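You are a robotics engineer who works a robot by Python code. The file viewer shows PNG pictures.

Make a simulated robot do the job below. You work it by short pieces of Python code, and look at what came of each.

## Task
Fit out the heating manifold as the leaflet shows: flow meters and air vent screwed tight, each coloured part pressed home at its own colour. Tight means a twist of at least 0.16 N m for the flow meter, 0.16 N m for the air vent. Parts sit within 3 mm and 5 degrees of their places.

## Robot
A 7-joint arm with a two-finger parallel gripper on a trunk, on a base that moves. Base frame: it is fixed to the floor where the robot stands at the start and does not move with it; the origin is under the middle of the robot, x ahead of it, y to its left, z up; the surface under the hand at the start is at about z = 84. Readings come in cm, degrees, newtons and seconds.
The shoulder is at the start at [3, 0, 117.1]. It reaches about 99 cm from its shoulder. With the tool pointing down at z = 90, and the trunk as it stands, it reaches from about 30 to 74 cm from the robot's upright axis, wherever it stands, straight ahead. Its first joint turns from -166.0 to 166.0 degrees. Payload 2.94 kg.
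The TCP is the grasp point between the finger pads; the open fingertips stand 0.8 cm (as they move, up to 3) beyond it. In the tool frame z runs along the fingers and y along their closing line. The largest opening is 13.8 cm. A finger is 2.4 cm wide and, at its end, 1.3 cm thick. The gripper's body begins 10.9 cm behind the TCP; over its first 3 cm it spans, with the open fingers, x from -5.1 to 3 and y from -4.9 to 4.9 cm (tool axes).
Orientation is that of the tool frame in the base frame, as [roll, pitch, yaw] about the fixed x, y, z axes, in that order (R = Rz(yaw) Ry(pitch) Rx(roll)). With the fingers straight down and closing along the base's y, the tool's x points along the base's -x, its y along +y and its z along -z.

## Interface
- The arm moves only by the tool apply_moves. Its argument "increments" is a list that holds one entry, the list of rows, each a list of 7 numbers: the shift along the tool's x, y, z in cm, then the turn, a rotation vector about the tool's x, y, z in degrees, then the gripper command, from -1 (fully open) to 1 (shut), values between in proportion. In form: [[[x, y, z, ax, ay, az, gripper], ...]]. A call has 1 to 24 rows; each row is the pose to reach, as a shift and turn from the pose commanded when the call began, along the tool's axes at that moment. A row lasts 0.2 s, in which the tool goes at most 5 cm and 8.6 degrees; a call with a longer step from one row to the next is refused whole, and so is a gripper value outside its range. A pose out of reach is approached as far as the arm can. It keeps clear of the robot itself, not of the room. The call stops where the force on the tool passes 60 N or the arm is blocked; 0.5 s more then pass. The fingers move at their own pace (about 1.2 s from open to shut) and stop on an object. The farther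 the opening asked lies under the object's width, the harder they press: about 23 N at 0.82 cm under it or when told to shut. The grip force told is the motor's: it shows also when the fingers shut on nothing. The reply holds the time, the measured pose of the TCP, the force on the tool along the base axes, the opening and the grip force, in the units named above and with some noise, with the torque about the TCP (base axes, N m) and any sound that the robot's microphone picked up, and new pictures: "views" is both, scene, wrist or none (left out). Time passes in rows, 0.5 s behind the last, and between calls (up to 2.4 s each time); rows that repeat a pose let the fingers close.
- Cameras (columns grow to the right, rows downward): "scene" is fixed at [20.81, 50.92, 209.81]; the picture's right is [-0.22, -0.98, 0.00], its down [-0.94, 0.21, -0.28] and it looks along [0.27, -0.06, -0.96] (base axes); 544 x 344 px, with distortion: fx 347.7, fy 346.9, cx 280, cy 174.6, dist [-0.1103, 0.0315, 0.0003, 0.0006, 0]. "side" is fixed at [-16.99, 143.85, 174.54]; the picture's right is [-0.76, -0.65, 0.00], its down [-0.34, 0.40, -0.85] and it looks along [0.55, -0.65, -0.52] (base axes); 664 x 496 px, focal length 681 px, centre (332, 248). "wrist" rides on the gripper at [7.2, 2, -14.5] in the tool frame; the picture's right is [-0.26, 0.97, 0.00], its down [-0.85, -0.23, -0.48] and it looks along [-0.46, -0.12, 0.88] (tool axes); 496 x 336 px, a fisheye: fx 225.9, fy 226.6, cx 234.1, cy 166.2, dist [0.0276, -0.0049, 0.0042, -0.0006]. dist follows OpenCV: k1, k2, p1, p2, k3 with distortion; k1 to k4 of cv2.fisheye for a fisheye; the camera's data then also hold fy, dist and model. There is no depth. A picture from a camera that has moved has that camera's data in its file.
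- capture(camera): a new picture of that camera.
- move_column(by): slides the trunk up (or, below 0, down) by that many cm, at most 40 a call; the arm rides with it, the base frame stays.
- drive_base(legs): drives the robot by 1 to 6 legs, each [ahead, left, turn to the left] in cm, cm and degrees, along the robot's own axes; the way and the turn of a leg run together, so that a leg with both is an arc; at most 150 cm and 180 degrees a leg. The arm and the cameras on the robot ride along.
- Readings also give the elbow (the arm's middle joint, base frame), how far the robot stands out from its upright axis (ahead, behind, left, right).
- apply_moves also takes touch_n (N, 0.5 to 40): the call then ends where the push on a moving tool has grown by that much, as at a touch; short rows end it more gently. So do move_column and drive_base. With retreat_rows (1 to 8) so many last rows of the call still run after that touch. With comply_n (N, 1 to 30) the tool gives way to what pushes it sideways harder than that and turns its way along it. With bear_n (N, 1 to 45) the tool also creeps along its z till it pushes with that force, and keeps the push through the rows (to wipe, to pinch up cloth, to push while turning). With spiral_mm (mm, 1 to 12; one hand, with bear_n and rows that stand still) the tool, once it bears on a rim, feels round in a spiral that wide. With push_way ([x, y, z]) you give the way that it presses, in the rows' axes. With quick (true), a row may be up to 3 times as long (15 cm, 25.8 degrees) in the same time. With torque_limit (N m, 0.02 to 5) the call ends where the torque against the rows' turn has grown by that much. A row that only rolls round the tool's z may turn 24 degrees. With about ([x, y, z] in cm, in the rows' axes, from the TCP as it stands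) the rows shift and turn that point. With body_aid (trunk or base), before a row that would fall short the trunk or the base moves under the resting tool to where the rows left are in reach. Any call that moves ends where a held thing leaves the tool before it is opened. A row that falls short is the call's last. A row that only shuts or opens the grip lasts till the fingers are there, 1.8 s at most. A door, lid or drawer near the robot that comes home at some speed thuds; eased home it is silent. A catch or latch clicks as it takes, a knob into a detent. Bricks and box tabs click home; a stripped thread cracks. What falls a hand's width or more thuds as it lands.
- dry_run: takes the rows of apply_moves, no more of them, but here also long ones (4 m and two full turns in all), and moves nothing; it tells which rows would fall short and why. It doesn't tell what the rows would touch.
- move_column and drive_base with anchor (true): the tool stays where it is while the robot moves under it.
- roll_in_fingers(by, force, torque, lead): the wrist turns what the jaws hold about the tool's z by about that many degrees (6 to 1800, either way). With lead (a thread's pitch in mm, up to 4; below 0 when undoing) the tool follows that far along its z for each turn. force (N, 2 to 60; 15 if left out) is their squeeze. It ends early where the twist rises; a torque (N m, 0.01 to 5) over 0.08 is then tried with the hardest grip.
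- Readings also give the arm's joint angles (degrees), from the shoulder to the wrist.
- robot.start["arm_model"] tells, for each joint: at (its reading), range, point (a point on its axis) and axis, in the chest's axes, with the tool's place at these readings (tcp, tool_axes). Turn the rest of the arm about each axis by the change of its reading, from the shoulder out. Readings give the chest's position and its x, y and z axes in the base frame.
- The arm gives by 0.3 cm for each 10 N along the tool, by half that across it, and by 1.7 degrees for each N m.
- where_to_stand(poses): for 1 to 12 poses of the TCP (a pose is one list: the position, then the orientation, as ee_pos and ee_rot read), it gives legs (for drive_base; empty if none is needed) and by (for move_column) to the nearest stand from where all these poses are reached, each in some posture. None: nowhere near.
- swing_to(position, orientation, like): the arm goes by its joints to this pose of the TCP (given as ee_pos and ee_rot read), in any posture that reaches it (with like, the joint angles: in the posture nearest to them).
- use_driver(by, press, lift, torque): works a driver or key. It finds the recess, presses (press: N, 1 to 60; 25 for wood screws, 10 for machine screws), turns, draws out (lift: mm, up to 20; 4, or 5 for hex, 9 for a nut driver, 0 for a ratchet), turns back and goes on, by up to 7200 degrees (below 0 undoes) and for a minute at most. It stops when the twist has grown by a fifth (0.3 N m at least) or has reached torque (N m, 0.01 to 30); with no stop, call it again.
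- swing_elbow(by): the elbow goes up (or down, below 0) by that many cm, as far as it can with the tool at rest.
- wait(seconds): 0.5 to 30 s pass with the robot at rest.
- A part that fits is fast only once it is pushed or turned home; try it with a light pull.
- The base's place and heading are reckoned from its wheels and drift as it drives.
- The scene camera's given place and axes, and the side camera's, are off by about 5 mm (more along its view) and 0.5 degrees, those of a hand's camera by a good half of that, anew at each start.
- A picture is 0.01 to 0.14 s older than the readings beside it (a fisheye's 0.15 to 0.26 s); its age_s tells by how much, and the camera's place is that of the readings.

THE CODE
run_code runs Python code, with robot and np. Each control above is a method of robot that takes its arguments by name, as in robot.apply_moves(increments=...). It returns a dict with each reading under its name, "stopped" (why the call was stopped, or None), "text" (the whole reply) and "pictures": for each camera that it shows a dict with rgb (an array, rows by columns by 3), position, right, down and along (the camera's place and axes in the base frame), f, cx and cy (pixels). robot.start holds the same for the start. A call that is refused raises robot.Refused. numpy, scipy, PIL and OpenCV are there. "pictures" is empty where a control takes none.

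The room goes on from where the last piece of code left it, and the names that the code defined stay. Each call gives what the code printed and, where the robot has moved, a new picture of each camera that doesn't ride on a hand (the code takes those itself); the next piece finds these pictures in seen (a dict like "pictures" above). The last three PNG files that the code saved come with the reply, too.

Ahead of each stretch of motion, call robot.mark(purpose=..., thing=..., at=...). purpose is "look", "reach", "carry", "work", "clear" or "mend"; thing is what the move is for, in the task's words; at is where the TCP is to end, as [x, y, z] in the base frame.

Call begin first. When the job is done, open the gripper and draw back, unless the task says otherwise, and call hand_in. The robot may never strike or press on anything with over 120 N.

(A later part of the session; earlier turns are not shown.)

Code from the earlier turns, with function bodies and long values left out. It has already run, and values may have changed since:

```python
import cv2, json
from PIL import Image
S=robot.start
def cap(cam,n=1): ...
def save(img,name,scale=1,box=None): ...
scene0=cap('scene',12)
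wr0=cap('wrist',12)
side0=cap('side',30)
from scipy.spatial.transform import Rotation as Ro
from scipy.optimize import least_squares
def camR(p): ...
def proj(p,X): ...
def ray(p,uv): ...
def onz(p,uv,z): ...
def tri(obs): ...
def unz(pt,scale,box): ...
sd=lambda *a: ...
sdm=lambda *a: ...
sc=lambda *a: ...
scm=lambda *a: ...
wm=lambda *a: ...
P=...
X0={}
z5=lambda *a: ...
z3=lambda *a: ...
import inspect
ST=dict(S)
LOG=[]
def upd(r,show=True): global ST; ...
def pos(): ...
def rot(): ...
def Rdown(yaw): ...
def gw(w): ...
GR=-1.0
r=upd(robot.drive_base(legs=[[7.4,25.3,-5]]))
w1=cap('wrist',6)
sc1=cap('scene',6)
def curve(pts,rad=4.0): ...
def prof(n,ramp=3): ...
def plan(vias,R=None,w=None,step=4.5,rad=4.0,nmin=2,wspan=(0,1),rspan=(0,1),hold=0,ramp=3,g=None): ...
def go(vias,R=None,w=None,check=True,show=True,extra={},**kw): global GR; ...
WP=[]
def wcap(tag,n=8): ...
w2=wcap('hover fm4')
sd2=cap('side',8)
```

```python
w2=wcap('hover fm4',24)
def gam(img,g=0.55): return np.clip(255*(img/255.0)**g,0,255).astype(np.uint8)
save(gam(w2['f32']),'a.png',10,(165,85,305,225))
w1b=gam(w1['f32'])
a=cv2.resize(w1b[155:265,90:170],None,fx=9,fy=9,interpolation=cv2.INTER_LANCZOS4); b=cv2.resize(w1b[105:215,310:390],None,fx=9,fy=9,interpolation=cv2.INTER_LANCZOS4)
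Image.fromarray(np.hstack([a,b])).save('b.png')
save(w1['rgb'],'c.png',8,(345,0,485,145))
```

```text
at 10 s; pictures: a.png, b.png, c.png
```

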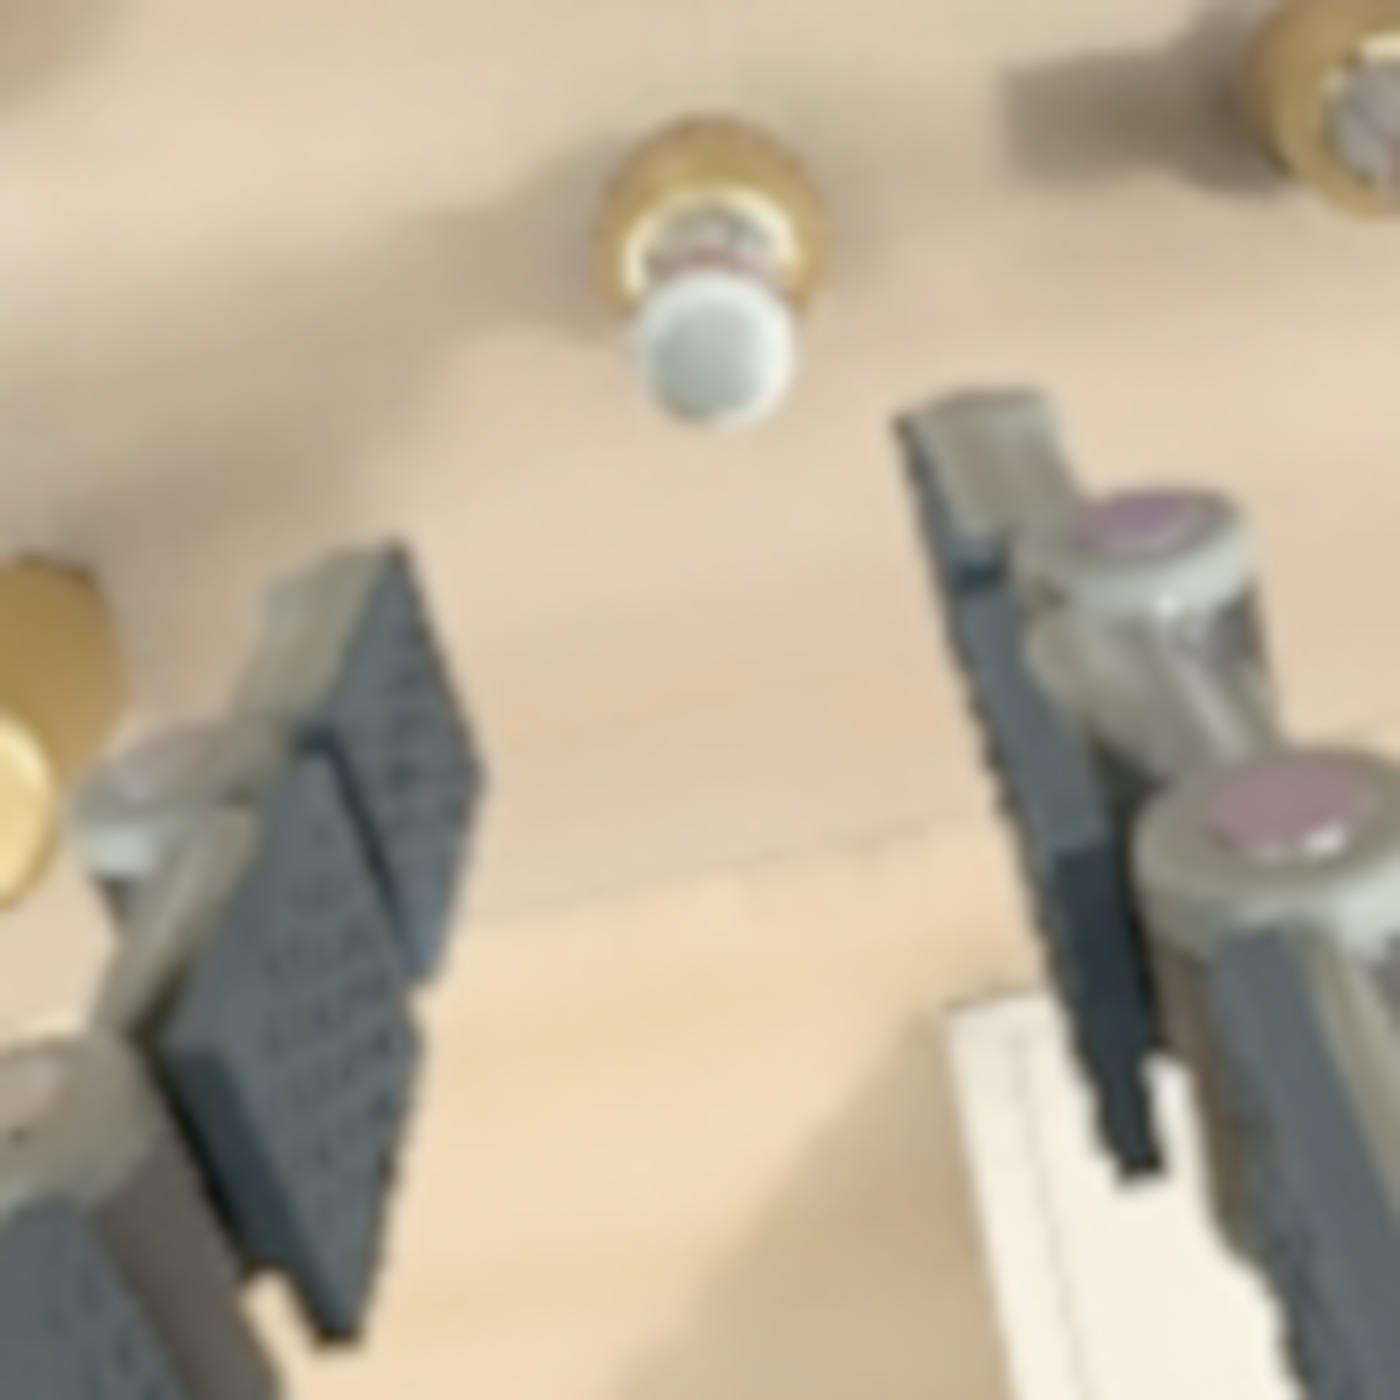

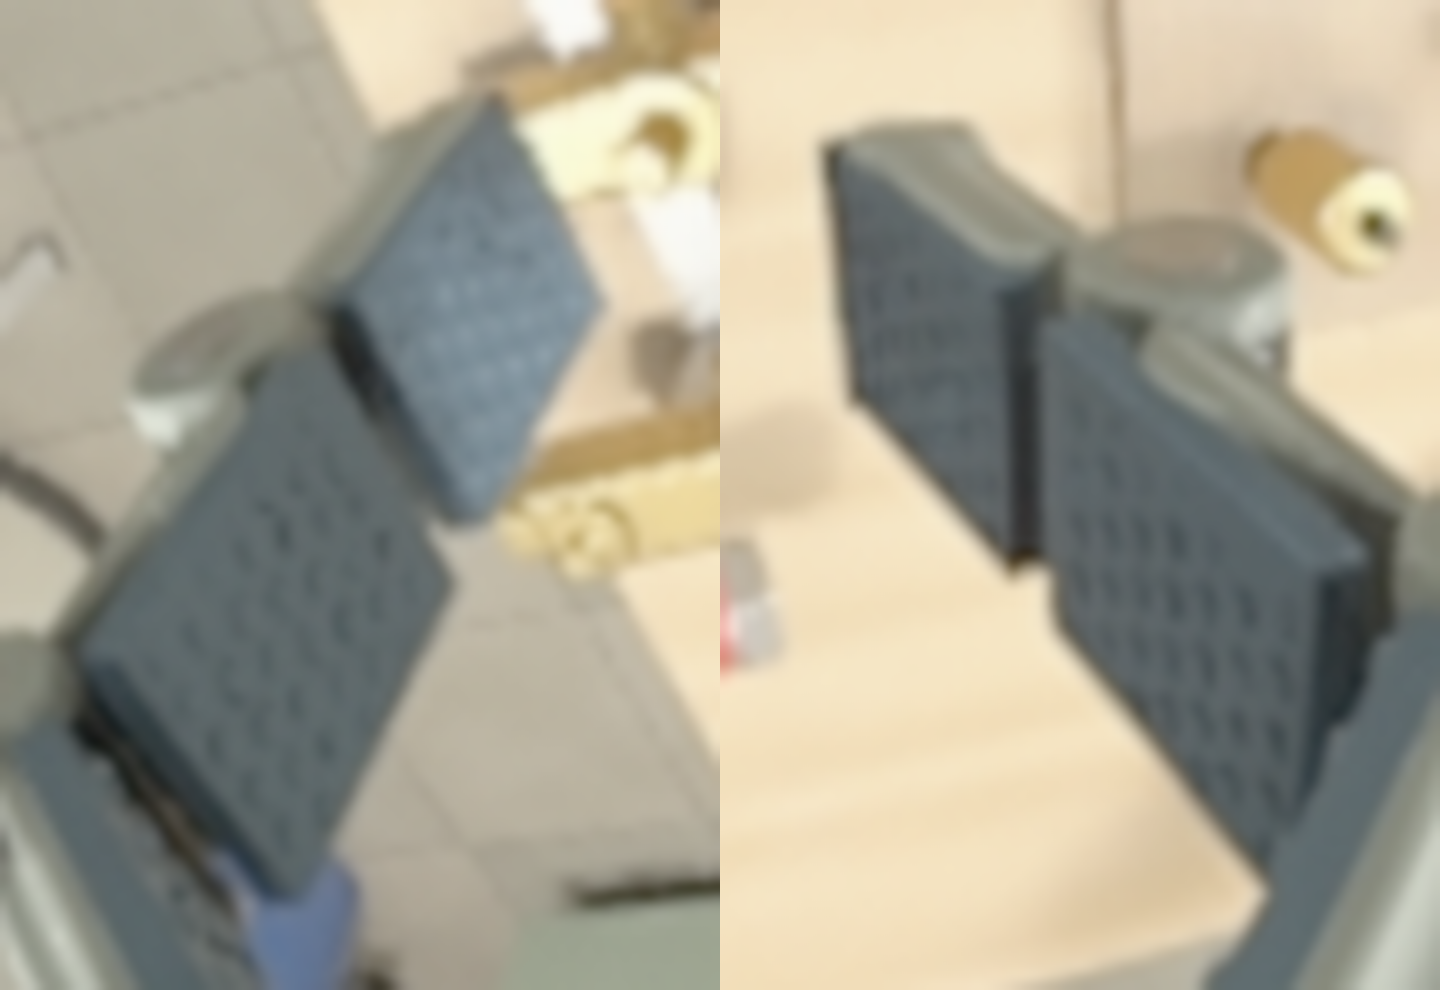

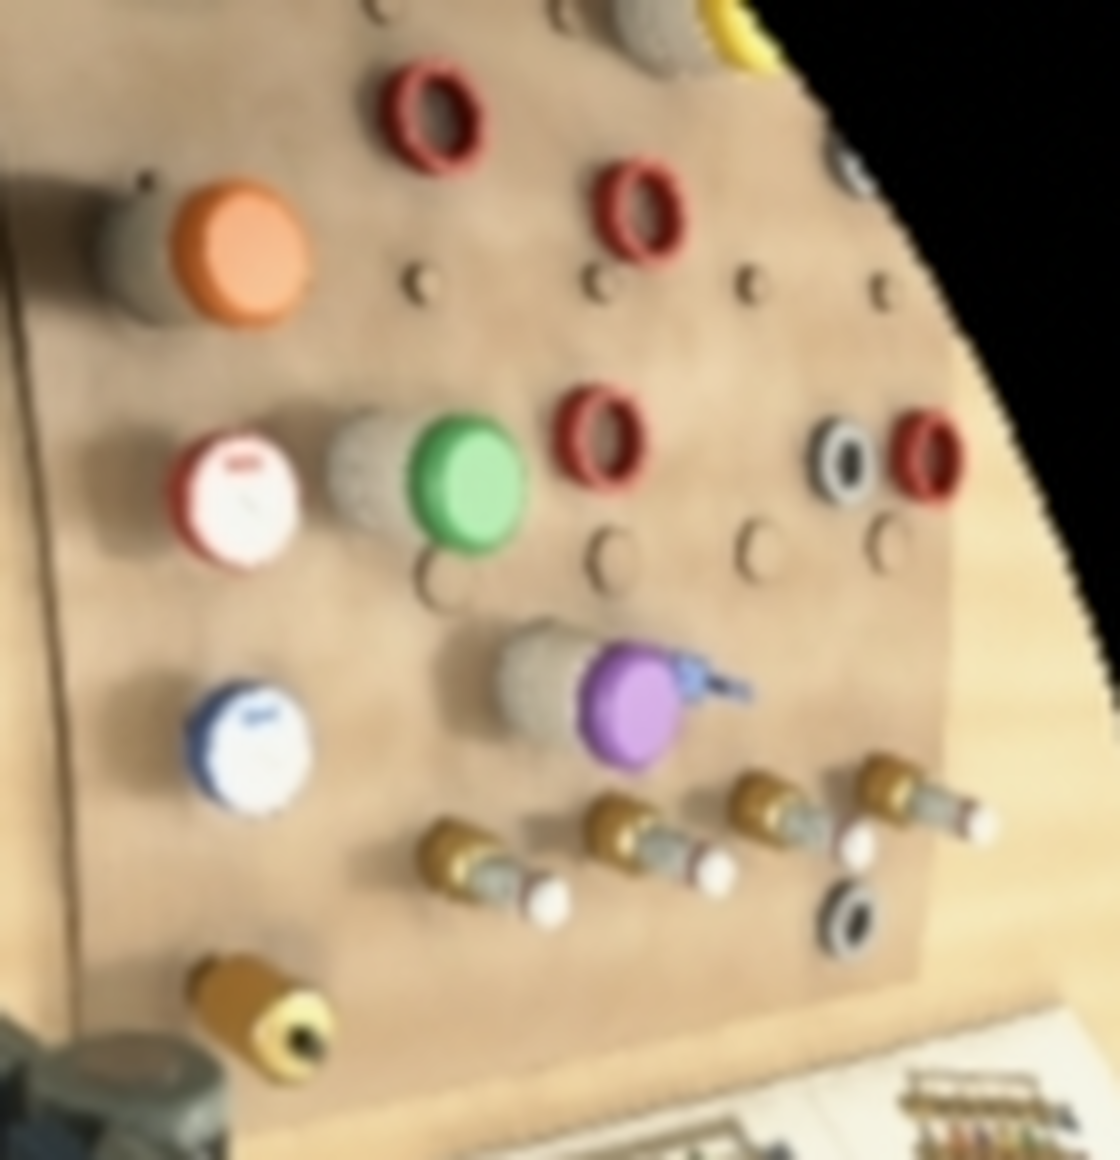

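```python
u3=lambda *a: unz(a,3,(0,0)); u1c=lambda *a: unz(a,8,(345,0)); u2a=lambda *a: unz(a,10,(165,85))
uL=lambda *a: unz(a,9,(90,155)); uR=lambda x,y: unz((x-720,y),9,(310,105)); us2=lambda *a: unz(a,6,(230,120))
OBS={k:[('side',v[0]),('scene',v[1])]+([('w0',v[2])] if v[2] is not None else []) for k,v in P.items()}
for k,uv in dict(fm4=u1c(548,901),fm3=u1c(713,871),fm2=u1c(853,845),fm1=u1c(979,822),vent=u1c(310,1043),thB=u1c(256,751),thR=u1c(243,498),orange=u1c(252,253),green=u1c(476,483),purple=u1c(643,709),
  r2=u1c(607,438),r3=u1c(647,212),r4=u1c(441,117),r1=u1c(935,457),g2=u1c(847,461),g1=u1c(853,920),hB=u1c(692,677),
  wR=u3(829,578),wB=u3(793,435),lab1=u3(818,307),lab2=u3(428,425),sB1=u3(706,457),sB2=u3(629,477),sB3=u3(555,497),sB4=u3(485,518),stR=u3(914,545),stB=u3(879,407)).items(): OBS[k].append(('w1',uv))
for k,uv in dict(fm4=u2a(714,358),fm3=u3(944,311),fm2=u3(1144,276),fm1=u3(1297,254),vent=u3(466,506),thB=u3(412,276),thR=u3(352,91),purple=u3(803,158),g1=u3(1198,348),hB=u3(948,137),lab1=u3(82,396),c1=u3(1274,387)).items(): OBS[k].append(('w2',uv))
CAM={'side':side0,'scene':scene0,'w0':wr0,'w1':w1,'w2':w2}
def perturb(p,d):   # d: translation (camera axes), rotation (deg, camera axes)
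    R=camR(p); q=dict(p); q['position']=p['position']+R@d[:3]; R2=R@Ro.from_rotvec(d[3:6],degrees=True).as_matrix()
    q['right'],q['down'],q['along']=R2.T; return q
def shiftcam(p,o,c=(0,0,0)):
    Rz=Ro.from_euler('z',o[2],degrees=True); q=dict(p); c=np.array(c,float)
    q['position']=Rz.apply(p['position']-c)+c+[o[0],o[1],0]
    for k in('right','down','along'): q[k]=Rz.apply(p[k])
    return q
# the camera in the tool frame
TC=dict(w2); Ts=[]
for p in (wr0,w1,w2):
    Ts.append((p['R'].inv().apply(p['position']-p['ee']),p['R'].inv().as_matrix()@camR(p))); print(Ts[-1][0],Ro.from_matrix(Ts[-1][1]).as_rotvec(degrees=True))
TC['position']=np.mean([t[0] for t in Ts],0); TC['right'],TC['down'],TC['along']=Ro.from_matrix([t[1] for t in Ts]).mean().as_matrix().T
FO=[(13.8,-1,1,0,uL(493,88)),(13.8,-1,-1,0,uL(608,303)),(13.8,-1,-1,1,uL(478,530)),(13.8,-1,1,1,uL(350,300)),(13.8,1,1,0,uR(818,143)),(13.8,1,-1,0,uR(846,400)),(13.8,1,-1,1,uR(1010,580)),(13.8,1,1,1,uR(1000,292)),
    (4.0,-1,1,0,u2a(402,536)),(4.0,-1,-1,0,u2a(488,775)),(4.0,-1,-1,1,u2a(434,985)),(4.0,-1,1,1,u2a(333,730)),(4.0,1,1,0,u2a(890,414)),(4.0,1,1,1,u2a(950,570))]
names=list(OBS)
def res(v,pr=False):
    he,ds,dc,od,fg=v[:6],v[6:12],v[12:18],v[18:21],v[21:26]; Xs=v[26:].reshape(-1,3)
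    C={'side':perturb(side0,ds),'scene':perturb(scene0,dc),'w0':shiftcam(perturb(wr0,he),od),'w1':perturb(w1,he),'w2':perturb(w2,he)}
    r=[he/0.3,ds/[.5,.5,1,.5,.5,.5],dc/[.5,.5,1,.5,.5,.5],od/0.5,[(fg[0]-1.2)/0.05,(fg[4])/0.05]]
    for k,X in zip(names,Xs):
        for c,uv in OBS[k]:
            e=proj(C[c],X)[0]-uv; r.append(e/0.4)
            if pr and np.abs(e).max()>0.7: print(k,c,e)
    T=perturb(TC,he)
    for w,sy,sx,root,uv in FO:
        e=proj(T,[sx*fg[0],sy*(w/2+fg[4]),(fg[1] if w>10 else fg[2])-root*fg[3]])[0]-uv; r.append(e/0.5)
        if pr: print('finger',w,sy,sx,root,e)
    return np.concatenate(r)
v0=np.r_[np.zeros(21),1.2,0.8,2.8,3,0,np.array([X0[k] for k in names]).ravel()]
sol=least_squares(res,v0,loss='soft_l1'); v=sol.x; res(v,True)
cov=np.linalg.inv(sol.jac.T@sol.jac); sg=np.sqrt(np.diag(cov))
print('he',v[:6],sg[:6]);print('side',v[6:12],'scene',v[12:18],'odo',v[18:21],'fing',v[21:26],sg[21:26])
X1=dict(zip(names,v[26:].reshape(-1,3)))
for k in names: print(k,X1[k],sg[26+3*names.index(k):][:3])
```

```text
[  7.12   1.94 -14.53] [-19.77 -25.87 102.85]
[  7.05   2.16 -14.49] [-19.81 -26.02 102.88]
[  7.21   2.08 -14.57] [-19.86 -26.05 102.69]
c1 scene [-0.27  0.94]
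stR scene [-1.78  0.01]
stB side [0.86 0.11]
stB scene [-1.27 -0.3 ]
lab2 scene [-0.01  0.74]
finger 13.8 -1 1 0 [0.35 0.23]
finger 13.8 -1 -1 0 [-1.03 -0.55]
finger 13.8 -1 -1 1 [0.36 0.32]
finger 13.8 -1 1 1 [-0.16  0.35]
finger 13.8 1 1 0 [ 0.45 -0.5 ]
finger 13.8 1 -1 0 [ 0.3  -1.33]
finger 13.8 1 -1 1 [-0.23  0.27]
finger 13.8 1 1 1 [-0.59 -0.04]
finger 4.0 -1 1 0 [-0.27  0.38]
finger 4.0 -1 -1 0 [-0.62  0.1 ]
finger 4.0 -1 -1 1 [0.92 0.42]
finger 4.0 -1 1 1 [ 0.77 -0.98]
finger 4.0 1 1 0 [ 0.48 -0.24]
finger 4.0 1 1 1 [-1.45  0.09]
he [ 0.03  0.06  0.05  0.05 -0.02 -0.02] [0.03 0.15 0.26 0.15 0.09 0.07]
side [ 0.14  0.26 -0.69  0.05  0.01  0.23] scene [-0.38  0.11 -1.43 -0.23 -0.   -0.1 ] odo [-0.04  0.25  0.15] fing [1.14 0.77 2.94 3.43 0.11] [0.02 0.32 0.34 0.07 0.05]
fm1 [71.88 76.57 90.53] [0.09 0.1  0.32]
fm2 [71.2  68.59 90.45] [0.08 0.08 0.32]
fm3 [70.48 60.68 90.39] [0.08 0.06 0.32]
fm4 [69.75 52.66 90.39] [0.08 0.05 0.32]
vent [71.69 42.44 90.75] [0.09 0.07 0.32]
thB [63.33 43.17 87.76] [0.08 0.07 0.31]
thR [55.88 43.9  87.82] [0.09 0.07 0.31]
purple [64.45 57.66 89.82] [0.07 0.05 0.32]
green [56.41 51.42 89.79] [0.11 0.1  0.31]
orange [48.73 44.59 89.77] [0.1  0.1  0.31]
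yellow [42.85 67.81 89.93] [0.14 0.14 0.33]
r1 [59.32 79.69 85.95] [0.12 0.11 0.33]
r2 [56.61 60.98 85.84] [0.11 0.1  0.32]
r3 [49.33 64.42 85.93] [0.11 0.11 0.32]
r4 [45.58 55.76 85.9 ] [0.11 0.11 0.31]
g1 [77.07 74.58 85.58] [0.1  0.09 0.33]
g2 [58.95 74.3  85.6 ] [0.11 0.11 0.33]
g3 [47.88 77.53 85.57] [0.15 0.14 0.35]
g4 [39.15 47.5  85.37] [0.15 0.17 0.34]
hB [65.22 63.7  86.21] [0.08 0.07 0.33]
hR [39.19 80.12 86.26] [0.18 0.17 0.37]
c1 [81.14 80.78 84.51] [0.12 0.12 0.34]
c2 [37.68 84.6  83.99] [0.19 0.18 0.38]
c3 [33.65 40.86 83.81] [0.15 0.18 0.35]
sB1 [65.53  6.57 91.51] [0.16 0.09 0.36]
sB2 [65.27  0.54 91.36] [0.17 0.11 0.39]
sB3 [65.06 -5.56 91.15] [0.18 0.13 0.39]
sB4 [ 64.69 -11.5   91.45] [0.19 0.15 0.4 ]
wR [76.02 12.5  95.14] [0.16 0.09 0.35]
wB [65.92 13.04 91.61] [0.15 0.11 0.36]
stR [76.29 19.31 94.11] [0.15 0.11 0.35]
stB [66.3  19.63 90.51] [0.16 0.1  0.35]
lab1 [59.27 17.92 84.24] [0.12 0.1  0.31]
lab2 [ 57.62 -16.27  83.97] [0.19 0.18 0.42]
sR1 [75.6   6.16 94.05] [0.22 0.23 0.41]
sR2 [75.42  0.05 93.92] [0.23 0.25 0.42]
sR3 [75.1  -5.91 94.06] [0.24 0.27 0.43]
sR4 [ 74.86 -11.95  93.98] [0.26 0.3  0.45]
sV [ 74.64 -18.76  93.56] [0.27 0.33 0.47]
at 10 s; pictures: none, as the robot has not moved
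```

```python
res0=res
def res(v,pr=False): return np.r_[res0(v,pr),(v[22]-0.8)/0.05]
sol=least_squares(res,v,loss='soft_l1'); v=sol.x
cov=np.linalg.inv(sol.jac.T@sol.jac); sg=np.sqrt(np.diag(cov)); print(v[:6],sg[:6],v[21:26],sg[21:26])
X1=dict(zip(names,v[26:].reshape(-1,3))); HE=v[:6].copy(); DS=v[6:12].copy(); DC=v[12:18].copy()
TCc=perturb(TC,HE); print(TCc['position']); print(X1['fm4'])
def wc(p):
    "wrist picture with its pose from the TCP reading and the calibrated mount"
    q=dict(p); q['position']=p['ee']+p['R'].apply(TCc['position'])
    for k in('right','down','along'): q[k]=p['R'].apply(TCc[k])
    return q
def circ(c,r,n=72):
    a=np.linspace(0,2*np.pi,n,endpoint=False); return np.array(c,float)+np.stack([r*np.cos(a),r*np.sin(a),0*a],1)
def view(p,ctr,half,scale,circles=(),pts=(),g=0.8,lines=()):
    c=proj(p,ctr)[0] if len(ctr)==3 else np.array(ctr)
    hx,hy=(half,half) if np.isscalar(half) else half
    x0,y0=int(round(c[0]))-hx,int(round(c[1]))-hy
    M=np.float32([[scale,0,(-x0+0.5)*scale-0.5],[0,scale,(-y0+0.5)*scale-0.5]])
    im=cv2.warpAffine(gam(p['f32'],g),M,(2*hx*scale,2*hy*scale),flags=cv2.INTER_LANCZOS4)
    T=lambda X:((proj(p,X)-[x0,y0]+0.5)*scale-0.5)
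    cols=[(255,0,0),(0,160,0),(0,0,255),(255,0,255),(0,200,200)]
    for i,(cc,r) in enumerate(circles):
        for q in T(circ(cc,r,48)): cv2.circle(im,(int(round(q[0])),int(round(q[1]))),1,cols[i%5],-1)
    for i,X in enumerate(pts):
        q=T(X)[0]; cv2.drawMarker(im,(int(round(q[0])),int(round(q[1]))),cols[i%5],cv2.MARKER_CROSS,14,1)
    for i,X in enumerate(lines):
        cv2.polylines(im,[np.round(T(X)).astype(np.int32)],False,cols[i%5],1)
    view.last=(scale,(x0,y0))
    return im
def out(name,*ims):
    h=max(i.shape[0] for i in ims); Image.fromarray(np.hstack([np.pad(i,((0,h-i.shape[0]),(0,4),(0,0))) for i in ims])).save(name)
sideC=perturb(side0,DS); sceneC=perturb(scene0,DC); W2=wc(w2)
def fmc(X,zb=84.3): return [([X[0],X[1],zb],1.2),([X[0],X[1],zb+2.0],1.2),(X,0.7)]
out('a.png',*[view(sideC,X1[k]-[0,0,3],(14,20),16,fmc(X1[k])) for k in('fm1','fm2','fm3')])
out('b.png',*[view(W2,X1[k]-[0,0,3],(24,24),10,fmc(X1[k])) for k in('fm4','fm3','fm1')])
```

```text
[ 0.03  0.05  0.08  0.05 -0.02 -0.02] [0.03 0.05 0.13 0.14 0.09 0.07] [1.14 0.8  2.97 3.43 0.11] [0.02 0.05 0.09 0.06 0.04]
[  7.05   2.07 -14.49]
[69.75 52.66 90.36]
at 10 s; pictures: a.png, b.png
```

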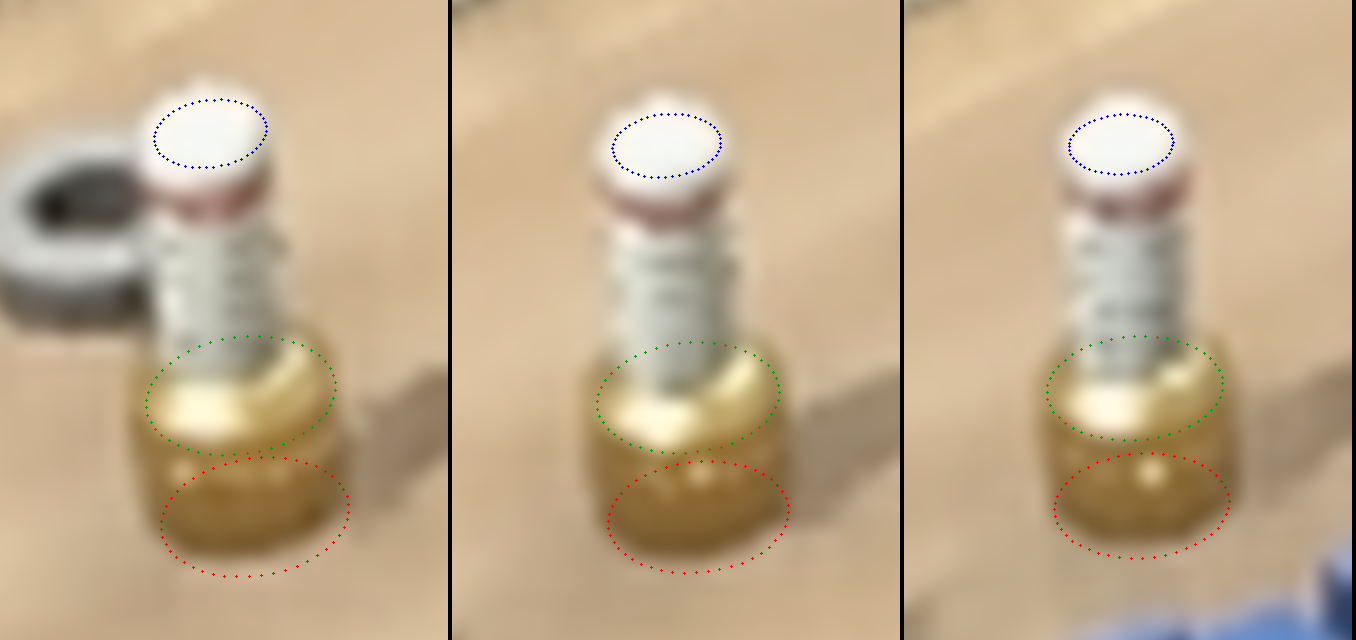

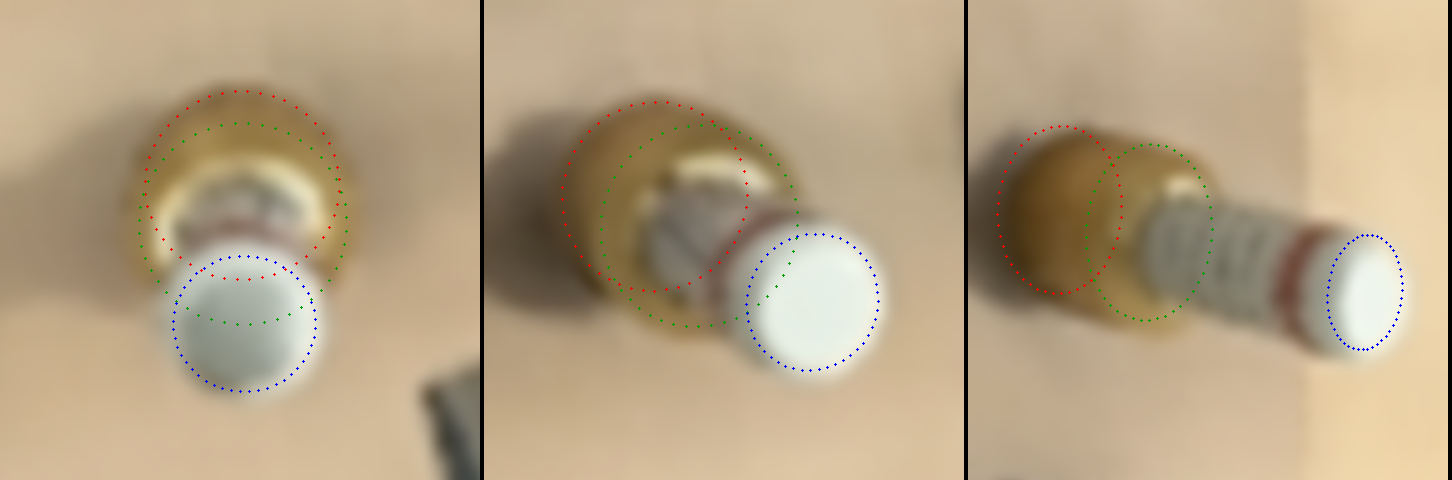

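```python
from scipy.ndimage import map_coordinates, gaussian_filter1d
def samp(p,uv):
    return np.stack([map_coordinates(p['f32'][...,k],[uv[...,1],uv[...,0]],order=3,mode='nearest') for k in range(3)],-1)
def edges(p,c,r,ang,rng=2.5,wt=None):
    c=np.array(c,float); e=np.stack([np.cos(ang),np.sin(ang),0*ang],1)
    q=proj(p,c+r*e); t=proj(p,c+r*np.stack([np.cos(ang+.01),np.sin(ang+.01),0*ang],1))-q
    n=np.stack([t[:,1],-t[:,0]],1); n/=np.linalg.norm(n,axis=1)[:,None]
    n*=np.sign(((proj(p,c+1.05*r*e)-q)*n).sum(1))[:,None]
    s=np.arange(-rng-.5,rng+.51,0.1); I=samp(p,q[:,None]+s[None,:,None]*n[:,None])
    D=gaussian_filter1d(I,4,axis=1,order=1)
    G=np.linalg.norm(D,axis=2) if wt is None else D@np.array(wt,float)
    G=G[:,5:-5]; s=s[5:-5]; k=G.argmax(1); ok=(k>0)&(k<len(s)-1)
    return (q+s[k][:,None]*n)[ok],G.max(1)[ok]
def fitc(p,c,r,fixr=False,arc=None,rng=2.5,wt=None,it=3,mask=None):
    "horizontal circle at height c[2]; arc=(lo,hi) degrees from the direction away from the camera"
    c=np.array(c,float)
    for i in range(it):
        a0=np.arctan2(*(c-p['position'])[1::-1])
        if arc is None: ang=np.linspace(0,2*np.pi,60,endpoint=False)
        else: ang=np.concatenate([a0+np.radians(np.arange(lo,hi+.1,5)) for lo,hi in np.atleast_2d(arc)])
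        q,g=edges(p,c,r,ang,rng if i==0 else min(rng,1.5),wt); X=np.atleast_2d(onz(p,q,c[2])); w=np.sqrt(np.minimum(np.maximum(g,0)/np.median(g),1))
        f=lambda v: w*(np.hypot(X[:,0]-v[0],X[:,1]-v[1])-(r if fixr else v[2]))
        s=least_squares(f,[c[0],c[1]]+([] if fixr else [r]),loss='cauchy',f_scale=0.03); c[:2]=s.x[:2]
        if not fixr: r=s.x[2]
    return c,round(float(r),3),round(float(np.median(np.abs(s.fun))),3)
FM={}
for k in('fm4','fm3','fm2','fm1'):
    FM[k]=fitc(W2,[*X1[k][:2],90.25],0.8,arc=(-110,110)); print(k,FM[k])
c=FM['fm4'][0]
robot.mark(purpose='reach',thing='flow meter',at=[c[0],c[1],87.9])
go([[c[0],c[1],94.5],[c[0],c[1],87.9]],R=Rdown(-4),step=2.5,rad=2)
w3=wc(wcap('at fm4')); print(fitc(w3,c,0.8,arc=(-110,110)))
out('a.png',view(w3,pos()-[0,0,1],(70,60),8,[([*pos()[:2],90.25],0.8),([*pos()[:2],86.2],1.35)]))
```

```text
fm4 (array([69.89, 52.68, 90.25]), 0.702, 0.022)
fm3 (array([70.55, 60.78, 90.25]), 0.706, 0.011)
fm2 (array([71.35, 68.83, 90.25]), 0.657, 0.015)
fm1 (array([72.12, 77.  , 90.25]), 0.633, 0.009)
t: 11.5 | ee_pos: [69.84, 52.66, 88.01] | ee_rot: [179.7, 0.2, 176.2] | ft_force: [0.3, 0.6, 0.3] | ft_torque: [-0.02, 0.03, -0.02] | width: 4.04 | gripper_force: 0.0 | joint angles: [-28.4, 67.9, 8.6, 48.7, -8.8, 63.5, 35.2] | joints allow a turn about the tool's z of: [150.0, -220.0] | robot x, y, heading: [7.26, 21.45, -3.9] | stops so far: 1
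(array([69.64, 52.48, 90.25]), 0.787, 0.015)
at 11 s; pictures: scene, side, a.png
```

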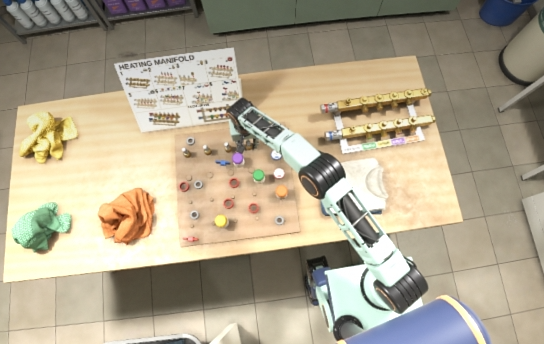

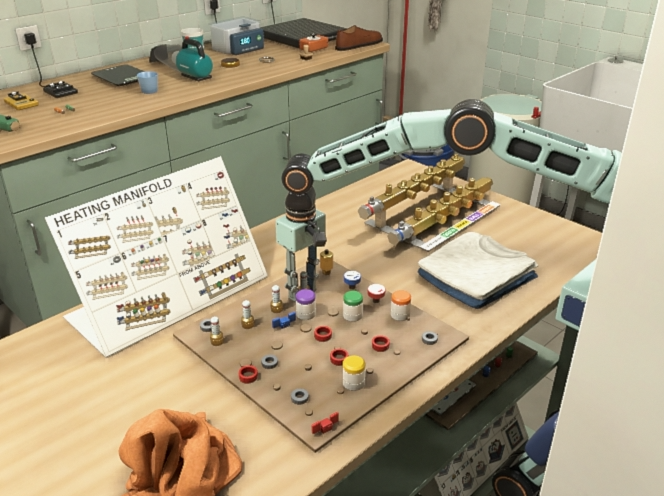

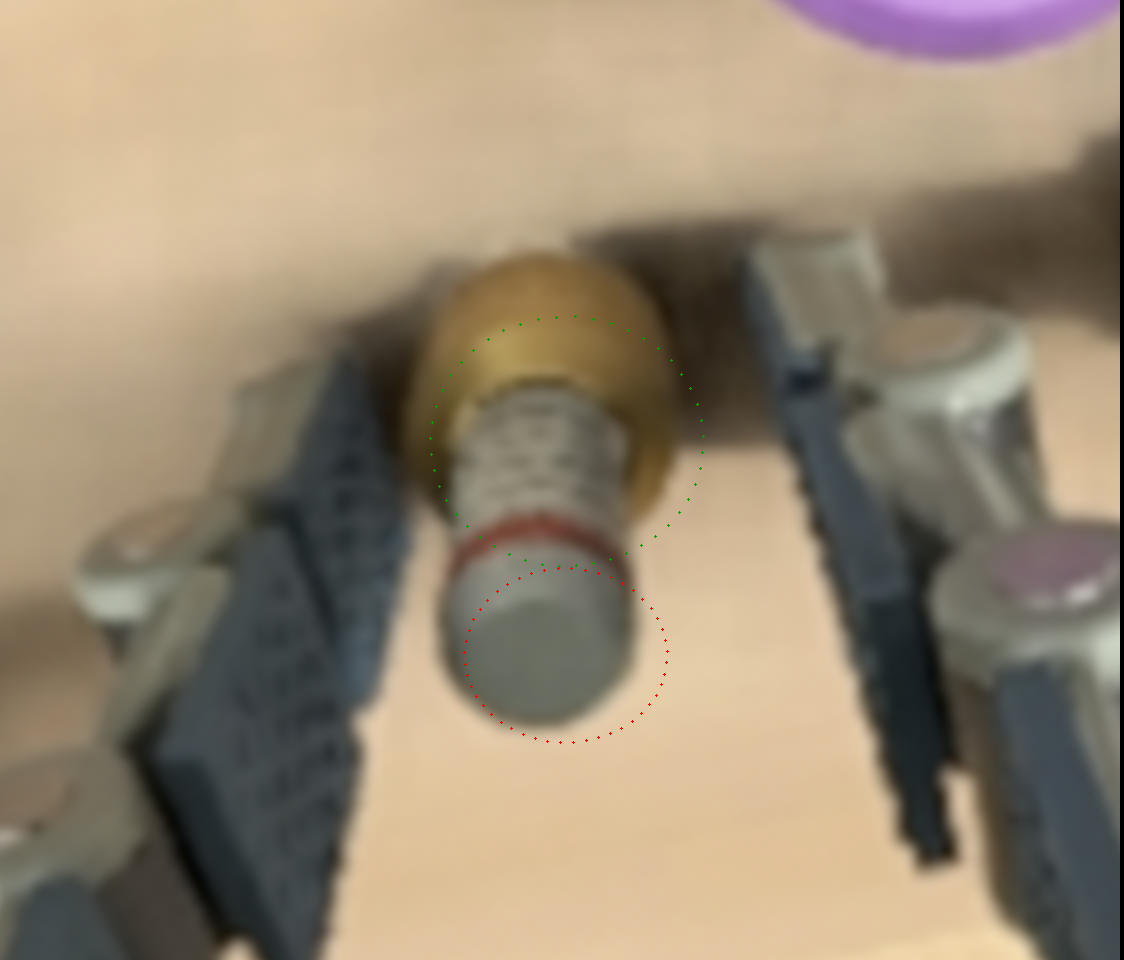

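```python
AM=S['arm_model']
def fk(r):
    q=np.array(r['joint angles'])-AM['at']; p=np.array(AM['tcp'],float); R=np.array(AM['tool_axes'],float).T
    for i in range(6,-1,-1):
        a=np.array(AM['axis'][i]); a=a/np.linalg.norm(a); Q=Ro.from_rotvec(a*q[i],degrees=True); o=np.array(AM['point'][i])
        p=Q.apply(p-o)+o; R=Q.as_matrix()@R
    C=np.array(r['chest axes']).T
    return p,Ro.from_matrix(R),C@p+r['chest position'],Ro.from_matrix(C@R)
for r in [S]+LOG:
    a,b,c,d=fk(r); print(r['ee_pos'],r['ee_rot'],'fk',c,d.as_euler('xyz',degrees=True),r['chest position'],r['chest axes'][1][0])
for p in WP:
    Rn=Ro.from_matrix(camR(p)@camR(TC).T); print(p['tag'],p['ee'],p['R'].as_euler('xyz',degrees=True),'cam',p['position']-Rn.apply(TC['position']),Rn.as_euler('xyz',degrees=True))
for p in (sd2,):
    pass
sd3=cap('side',8); sd3=perturb(sd3,DS)
out('a.png',view(sd3,pos(),(40,40),12,pts=[pos()+rot().apply([sx*1.2,sy*2,2.95]) for sx in(1,-1) for sy in (1,-1)]))
```

```text
[46.64, -7.48, 121.6] [180.0, 0.1, 180.0] fk [ 46.63  -7.46 121.65] [-179.94    0.1  -179.95] [0.02, 0.06, 117.13] 0.0
[52.89, 10.56, 121.61] [180.0, 0.0, 175.9] fk [ 53.03  10.6  121.64] [-179.94    0.1   175.88] [7.08, 21.49, 117.12] 0.0727
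[70.54, 52.08, 97.39] [-179.9, -0.2, 175.7] fk [70.56 52.16 97.55] [-179.9    -0.2   175.66] [7.08, 21.49, 117.12] 0.0728
[69.84, 52.66, 88.01] [179.7, 0.2, 176.2] fk [69.96 52.79 87.96] [179.72   0.29 176.18] [7.08, 21.5, 117.12] 0.0727
start [ 46.64  -7.48 121.6 ] [180.    0.1 180. ] cam [ 46.62  -7.59 121.59] [179.94   0.01 179.98]
stand1 [ 52.89  10.56 121.61] [180.    0.  175.9] cam [ 52.97  10.64 121.57] [-179.99    0.02  175.82]
hover fm4 [70.54 52.08 97.39] [-179.9   -0.2  175.7] cam [70.48 52.11 97.44] [-179.85   -0.13  175.8 ]
hover fm4 [70.54 52.08 97.39] [-179.9   -0.2  175.7] cam [70.48 52.11 97.44] [-179.85   -0.13  175.8 ]
at fm4 [69.84 52.66 88.01] [179.7   0.2 176.2] cam [69.85 52.74 88.03] [179.68   0.47 176.29]
at 11 s; pictures: a.png
```

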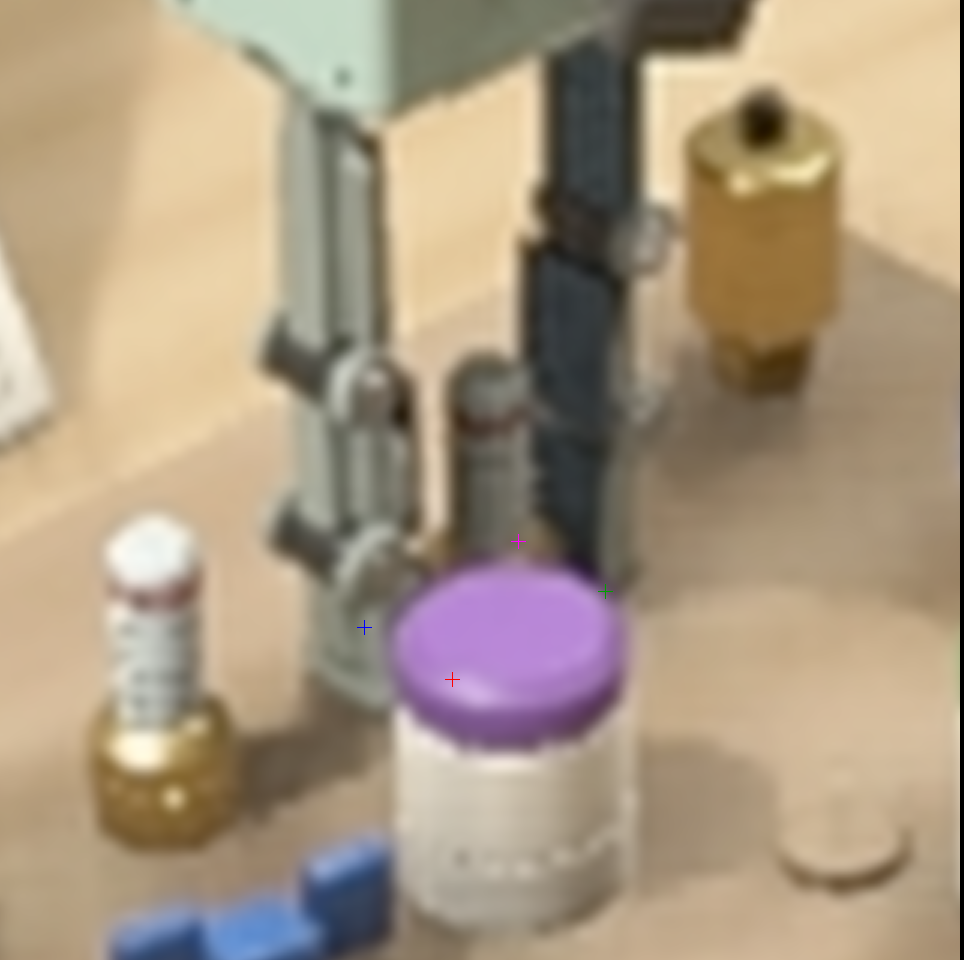

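```python
CMDR=Rdown(-4)*(w2['R'].inv()*Rdown(-4)); MP=None
def meas():
    "mean of the TCP reading and the pose that the hand camera's data give"
    global MP
    p=robot.capture(camera='wrist')['pictures']['wrist']
    Re=Ro.from_euler('xyz',ST['ee_rot'],degrees=True); Rn=Ro.from_matrix(camR(p)@camR(TC).T)
    R=Ro.concatenate([Re,Rn,fk(ST)[3]]).mean()
    MP=(0.5*(np.array(ST['ee_pos'])+p['position']-R.apply(TC['position'])),R)
def pos(): return MP[0].copy()
def rot(): return MP[1]
def upd(r,show=True):
    global ST,CMDR
    if 'ee_pos' in r: ST=r; LOG.append({k:v for k,v in r.items() if k!='pictures'}); meas()
    if 'commanded pose is now' in r['text']: CMDR=rot()
    if show:
        skip=('elbow','stands out','chest axes','trunk travel','chest position','joints allow','stops so far')
        print(' | '.join(l for l in r['text'].split('\n') if not l.startswith(skip)))
    return r
meas()
def plan(vias,R=None,w=None,step=4.5,rad=4.0,nmin=2,wspan=0,rspan=(0,1),hold=0,ramp=3,g=None,ghold=None):
    p0,R0=pos(),CMDR
    R1=R0 if R is None else R
    C,s=curve([p0]+list(vias),rad); L=s[-1]
    ang=np.degrees((R0.inv()*R1).magnitude())
    g1=GR if w is None else gw(w)
    if g is not None: g1=g
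    for n in range(nmin,25-hold):
        u=prof(n,ramp); ur=np.clip((u-rspan[0])/(rspan[1]-rspan[0]),0,1)
        if np.diff(np.r_[0,u]).max()*L<=step and np.diff(np.r_[0,ur]).max()*ang<=8.2: break
    else: raise ValueError('too long')
    rv=(R0.inv()*R1).as_rotvec(degrees=True); rows=[]
    for ui,uri in zip(u,ur):
        p=np.array([np.interp(ui*L,s,C[:,k]) for k in range(3)])
        gg=GR if ui<wspan-1e-9 else g1
        rows.append([float(x) for x in np.r_[R0.inv().apply(p-p0),rv*uri,gg]])
    if ghold is not None:
        g1=gw(ghold); rows.append(rows[-1][:6]+[g1])
    rows+= [rows[-1]]*hold
    return rows,g1,R1
def go(vias,R=None,w=None,check=True,show=True,extra={},**kw):
    global GR,CMDR
    rows,g1,R1=plan(vias,R,w,**kw)
    if check:
        t=robot.dry_run(increments=[rows])['text']
        if 'every row is in reach' not in t: raise RuntimeError(t)
    r=robot.apply_moves(increments=[rows],views='none',**extra); GR=g1; CMDR=R1
    return upd(r,show)
def W(tag,n=12): return wc(wcap(tag,n))
def intool(X): return rot().inv().apply(np.array(X)-pos())
w3=W('at fm4'); c=fitc(w3,[69.64,52.48,90.25],0.79,arc=(-110,110))[0]; print(c,pos())
go([[c[0],c[1],87.95]],R=Rdown(-4),nmin=1,ghold=1.6)
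w4=W('grip fm4'); f=fitc(w4,c,0.79,arc=(-110,110)); print(f,intool(f[0]))
out('a.png',view(w4,pos()-[0,0,1],(70,60),8,[([*pos()[:2],90.25],0.8),([*pos()[:2],86.2],1.35)]))
```

```text
[69.62 52.51 90.25] [69.83 52.69 88.01]
t: 12.3 | ee_pos: [69.74, 52.56, 88.04] | ee_rot: [-179.8, 0.2, 176.2] | ft_force: [-0.3, 0.7, -0.3] | ft_torque: [-0.02, -0.04, -0.01] | width: 2.63 | gripper_force: 20.9 | joint angles: [-28.5, 67.7, 8.4, 49.1, -9.0, 63.7, 35.4] | robot x, y, heading: [7.26, 21.45, -3.9]
(array([69.97, 52.39, 90.25]), 0.819, 0.009) [-0.27 -0.1  -2.21]
at 12 s; pictures: scene, side, a.png
```

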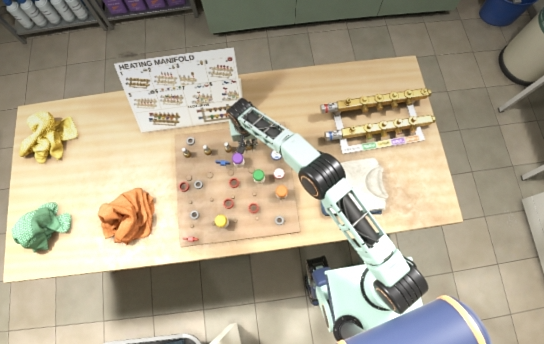

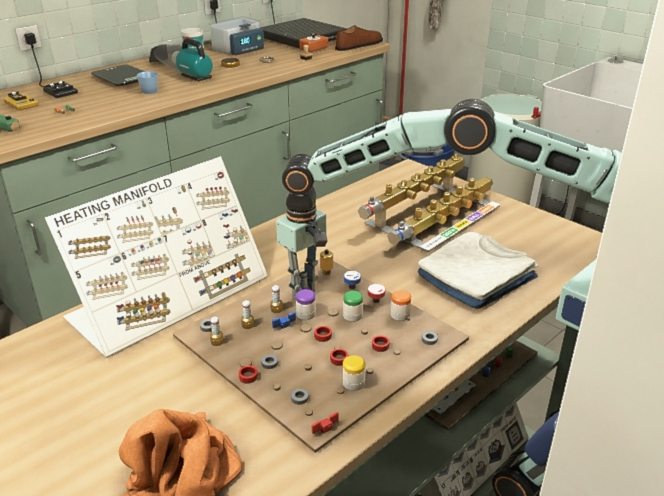

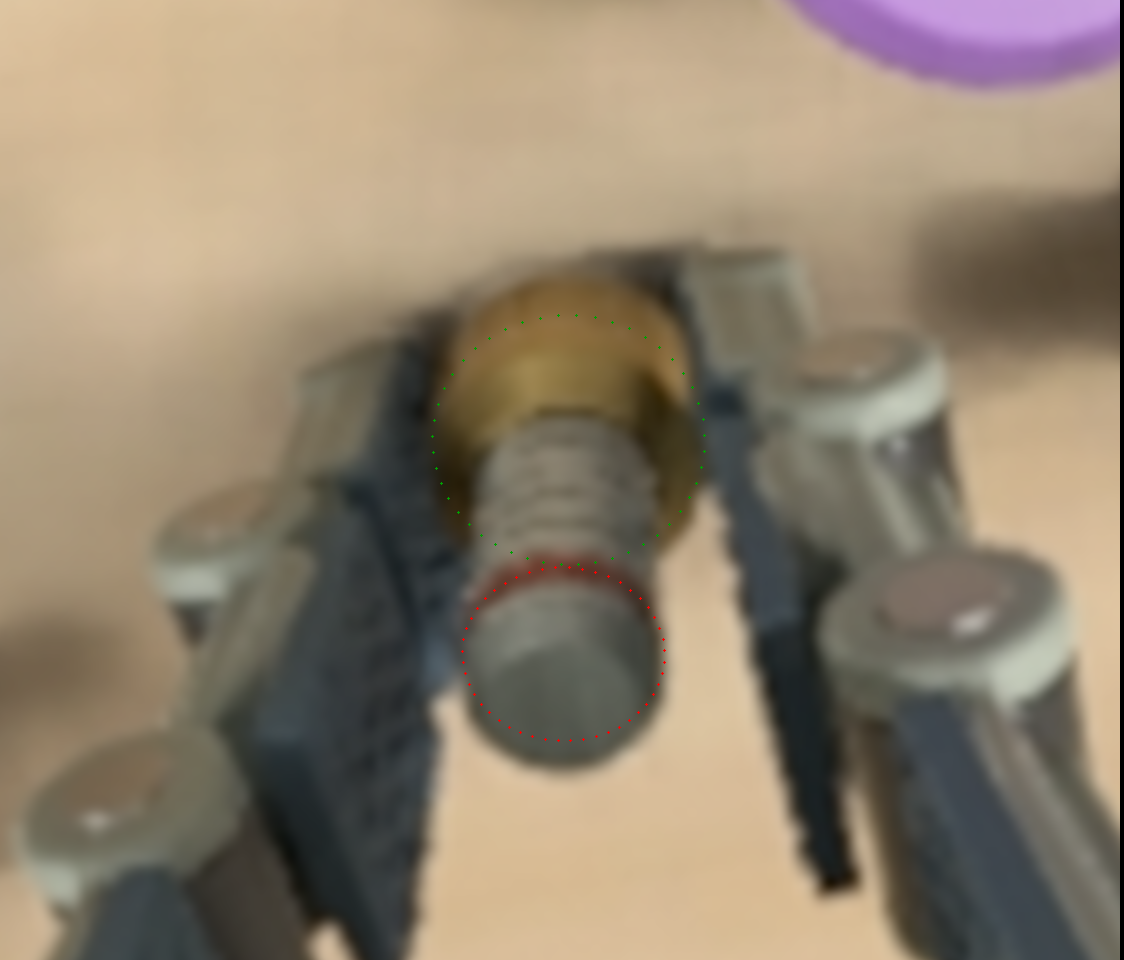

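```python
for p in (W2,w3,w4):
    print(p['tag'],p['ee'])
    print('  purple',fitc(p,[64.45,57.66,89.5],1.85,arc=(-100,100),rng=5))
    print('  thB',fitc(p,[63.33,43.17,87.76],1.6,arc=(-100,100),rng=5))
    print('  fm3',fitc(p,[70.5,60.7,90.25],0.78,arc=(-100,100),rng=4))
save(np.hstack([gam(w3['f32'],.8),gam(w4['f32'],.8)]),'a.png',2)
T=TCc
for uv in [(685,258),(400,338)]:
    q=unz(uv,*view.last); d=ray(T,q)[0]; t=(1.14-T['position'][0])/d[0]; print(T['position']+t*d)
```

```text
hover fm4 [70.54 52.08 97.39]
  purple (array([64.68, 57.58, 89.5 ]), 1.911, 0.021)
  thB (array([63.3 , 43.13, 87.76]), 1.836, 0.011)
  fm3 (array([70.55, 60.77, 90.25]), 0.706, 0.011)
at fm4 [69.83 52.69 88.01]
  purple (array([64.48, 57.59, 89.5 ]), 1.713, 0.006)
  thB (array([63.24, 43.04, 87.76]), 1.829, 0.008)
  fm3 (array([70.53, 60.62, 90.25]), 0.68, 0.019)
grip fm4 [69.71 52.5  88.04]
  purple (array([64.59, 57.69, 89.5 ]), 1.788, 0.006)
  thB (array([63.49, 42.42, 87.76]), 1.655, 0.02)
  fm3 (array([70.89, 60.84, 90.25]), 0.741, 0.023)
[1.14 1.55 3.13]
[ 1.14 -1.49  2.93]
at 12 s; pictures: a.png
```

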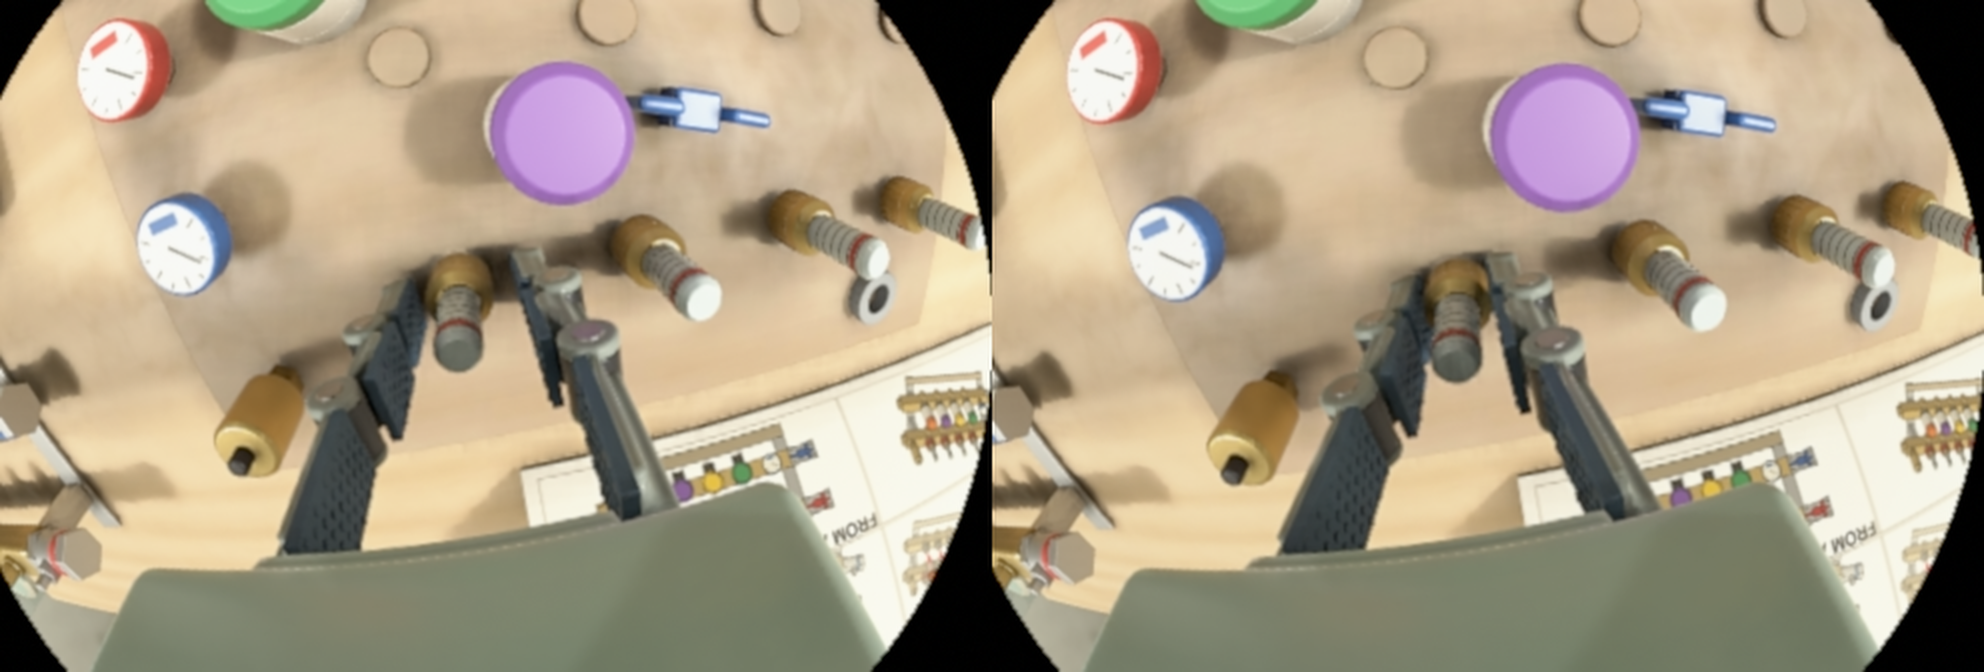

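```python
def prof(n,ramp=3):
    if n<=2: return np.arange(1,n+1)/n if n==1 else np.array([0.85,1.0])
    t=(np.arange(n)+0.5)
    up=np.sin(np.pi/2*np.clip(t/min(ramp-0.5,n*0.3),0,1))
    dn=np.clip((n-t)/min(ramp+1.5,n*0.65),0,1); dn=np.sin(np.pi/2*dn**1.3)**2
    v=up*dn; return np.cumsum(v)/v.sum()
print(np.diff(np.r_[0,prof(16)])*50,np.diff(np.r_[0,prof(7)])*9)
p=pos()
robot.mark(purpose='carry',thing='flow meter',at=[75.6,6.2,96.5])
go([[p[0],p[1],99],[72.5,36,102.3],[75.5,6.3,102.3]],R=Rdown(-4),rad=7)
w5=W('hover sR1'); save(gam(w5['f32'],.8),'a.png',3)
```

```text
[1.23 3.23 3.99 3.99 3.99 3.99 3.99 3.99 3.99 3.99 3.99 3.99 3.27 1.78 0.54 0.03] [0.89 2.21 2.45 2.01 1.09 0.33 0.02]
t: 15.7 | ee_pos: [75.37, 6.25, 102.07] | ee_rot: [-179.9, -0.3, 175.7] | ft_force: [0.1, -0.3, -0.9] | ft_torque: [0.03, 0.02, 0.02] | width: 2.63 | gripper_force: 20.7 | joint angles: [12.0, 57.5, 8.6, 45.4, -7.5, 77.6, -5.7] | robot x, y, heading: [7.26, 21.45, -3.9]
at 16 s; pictures: scene, side, a.png
```

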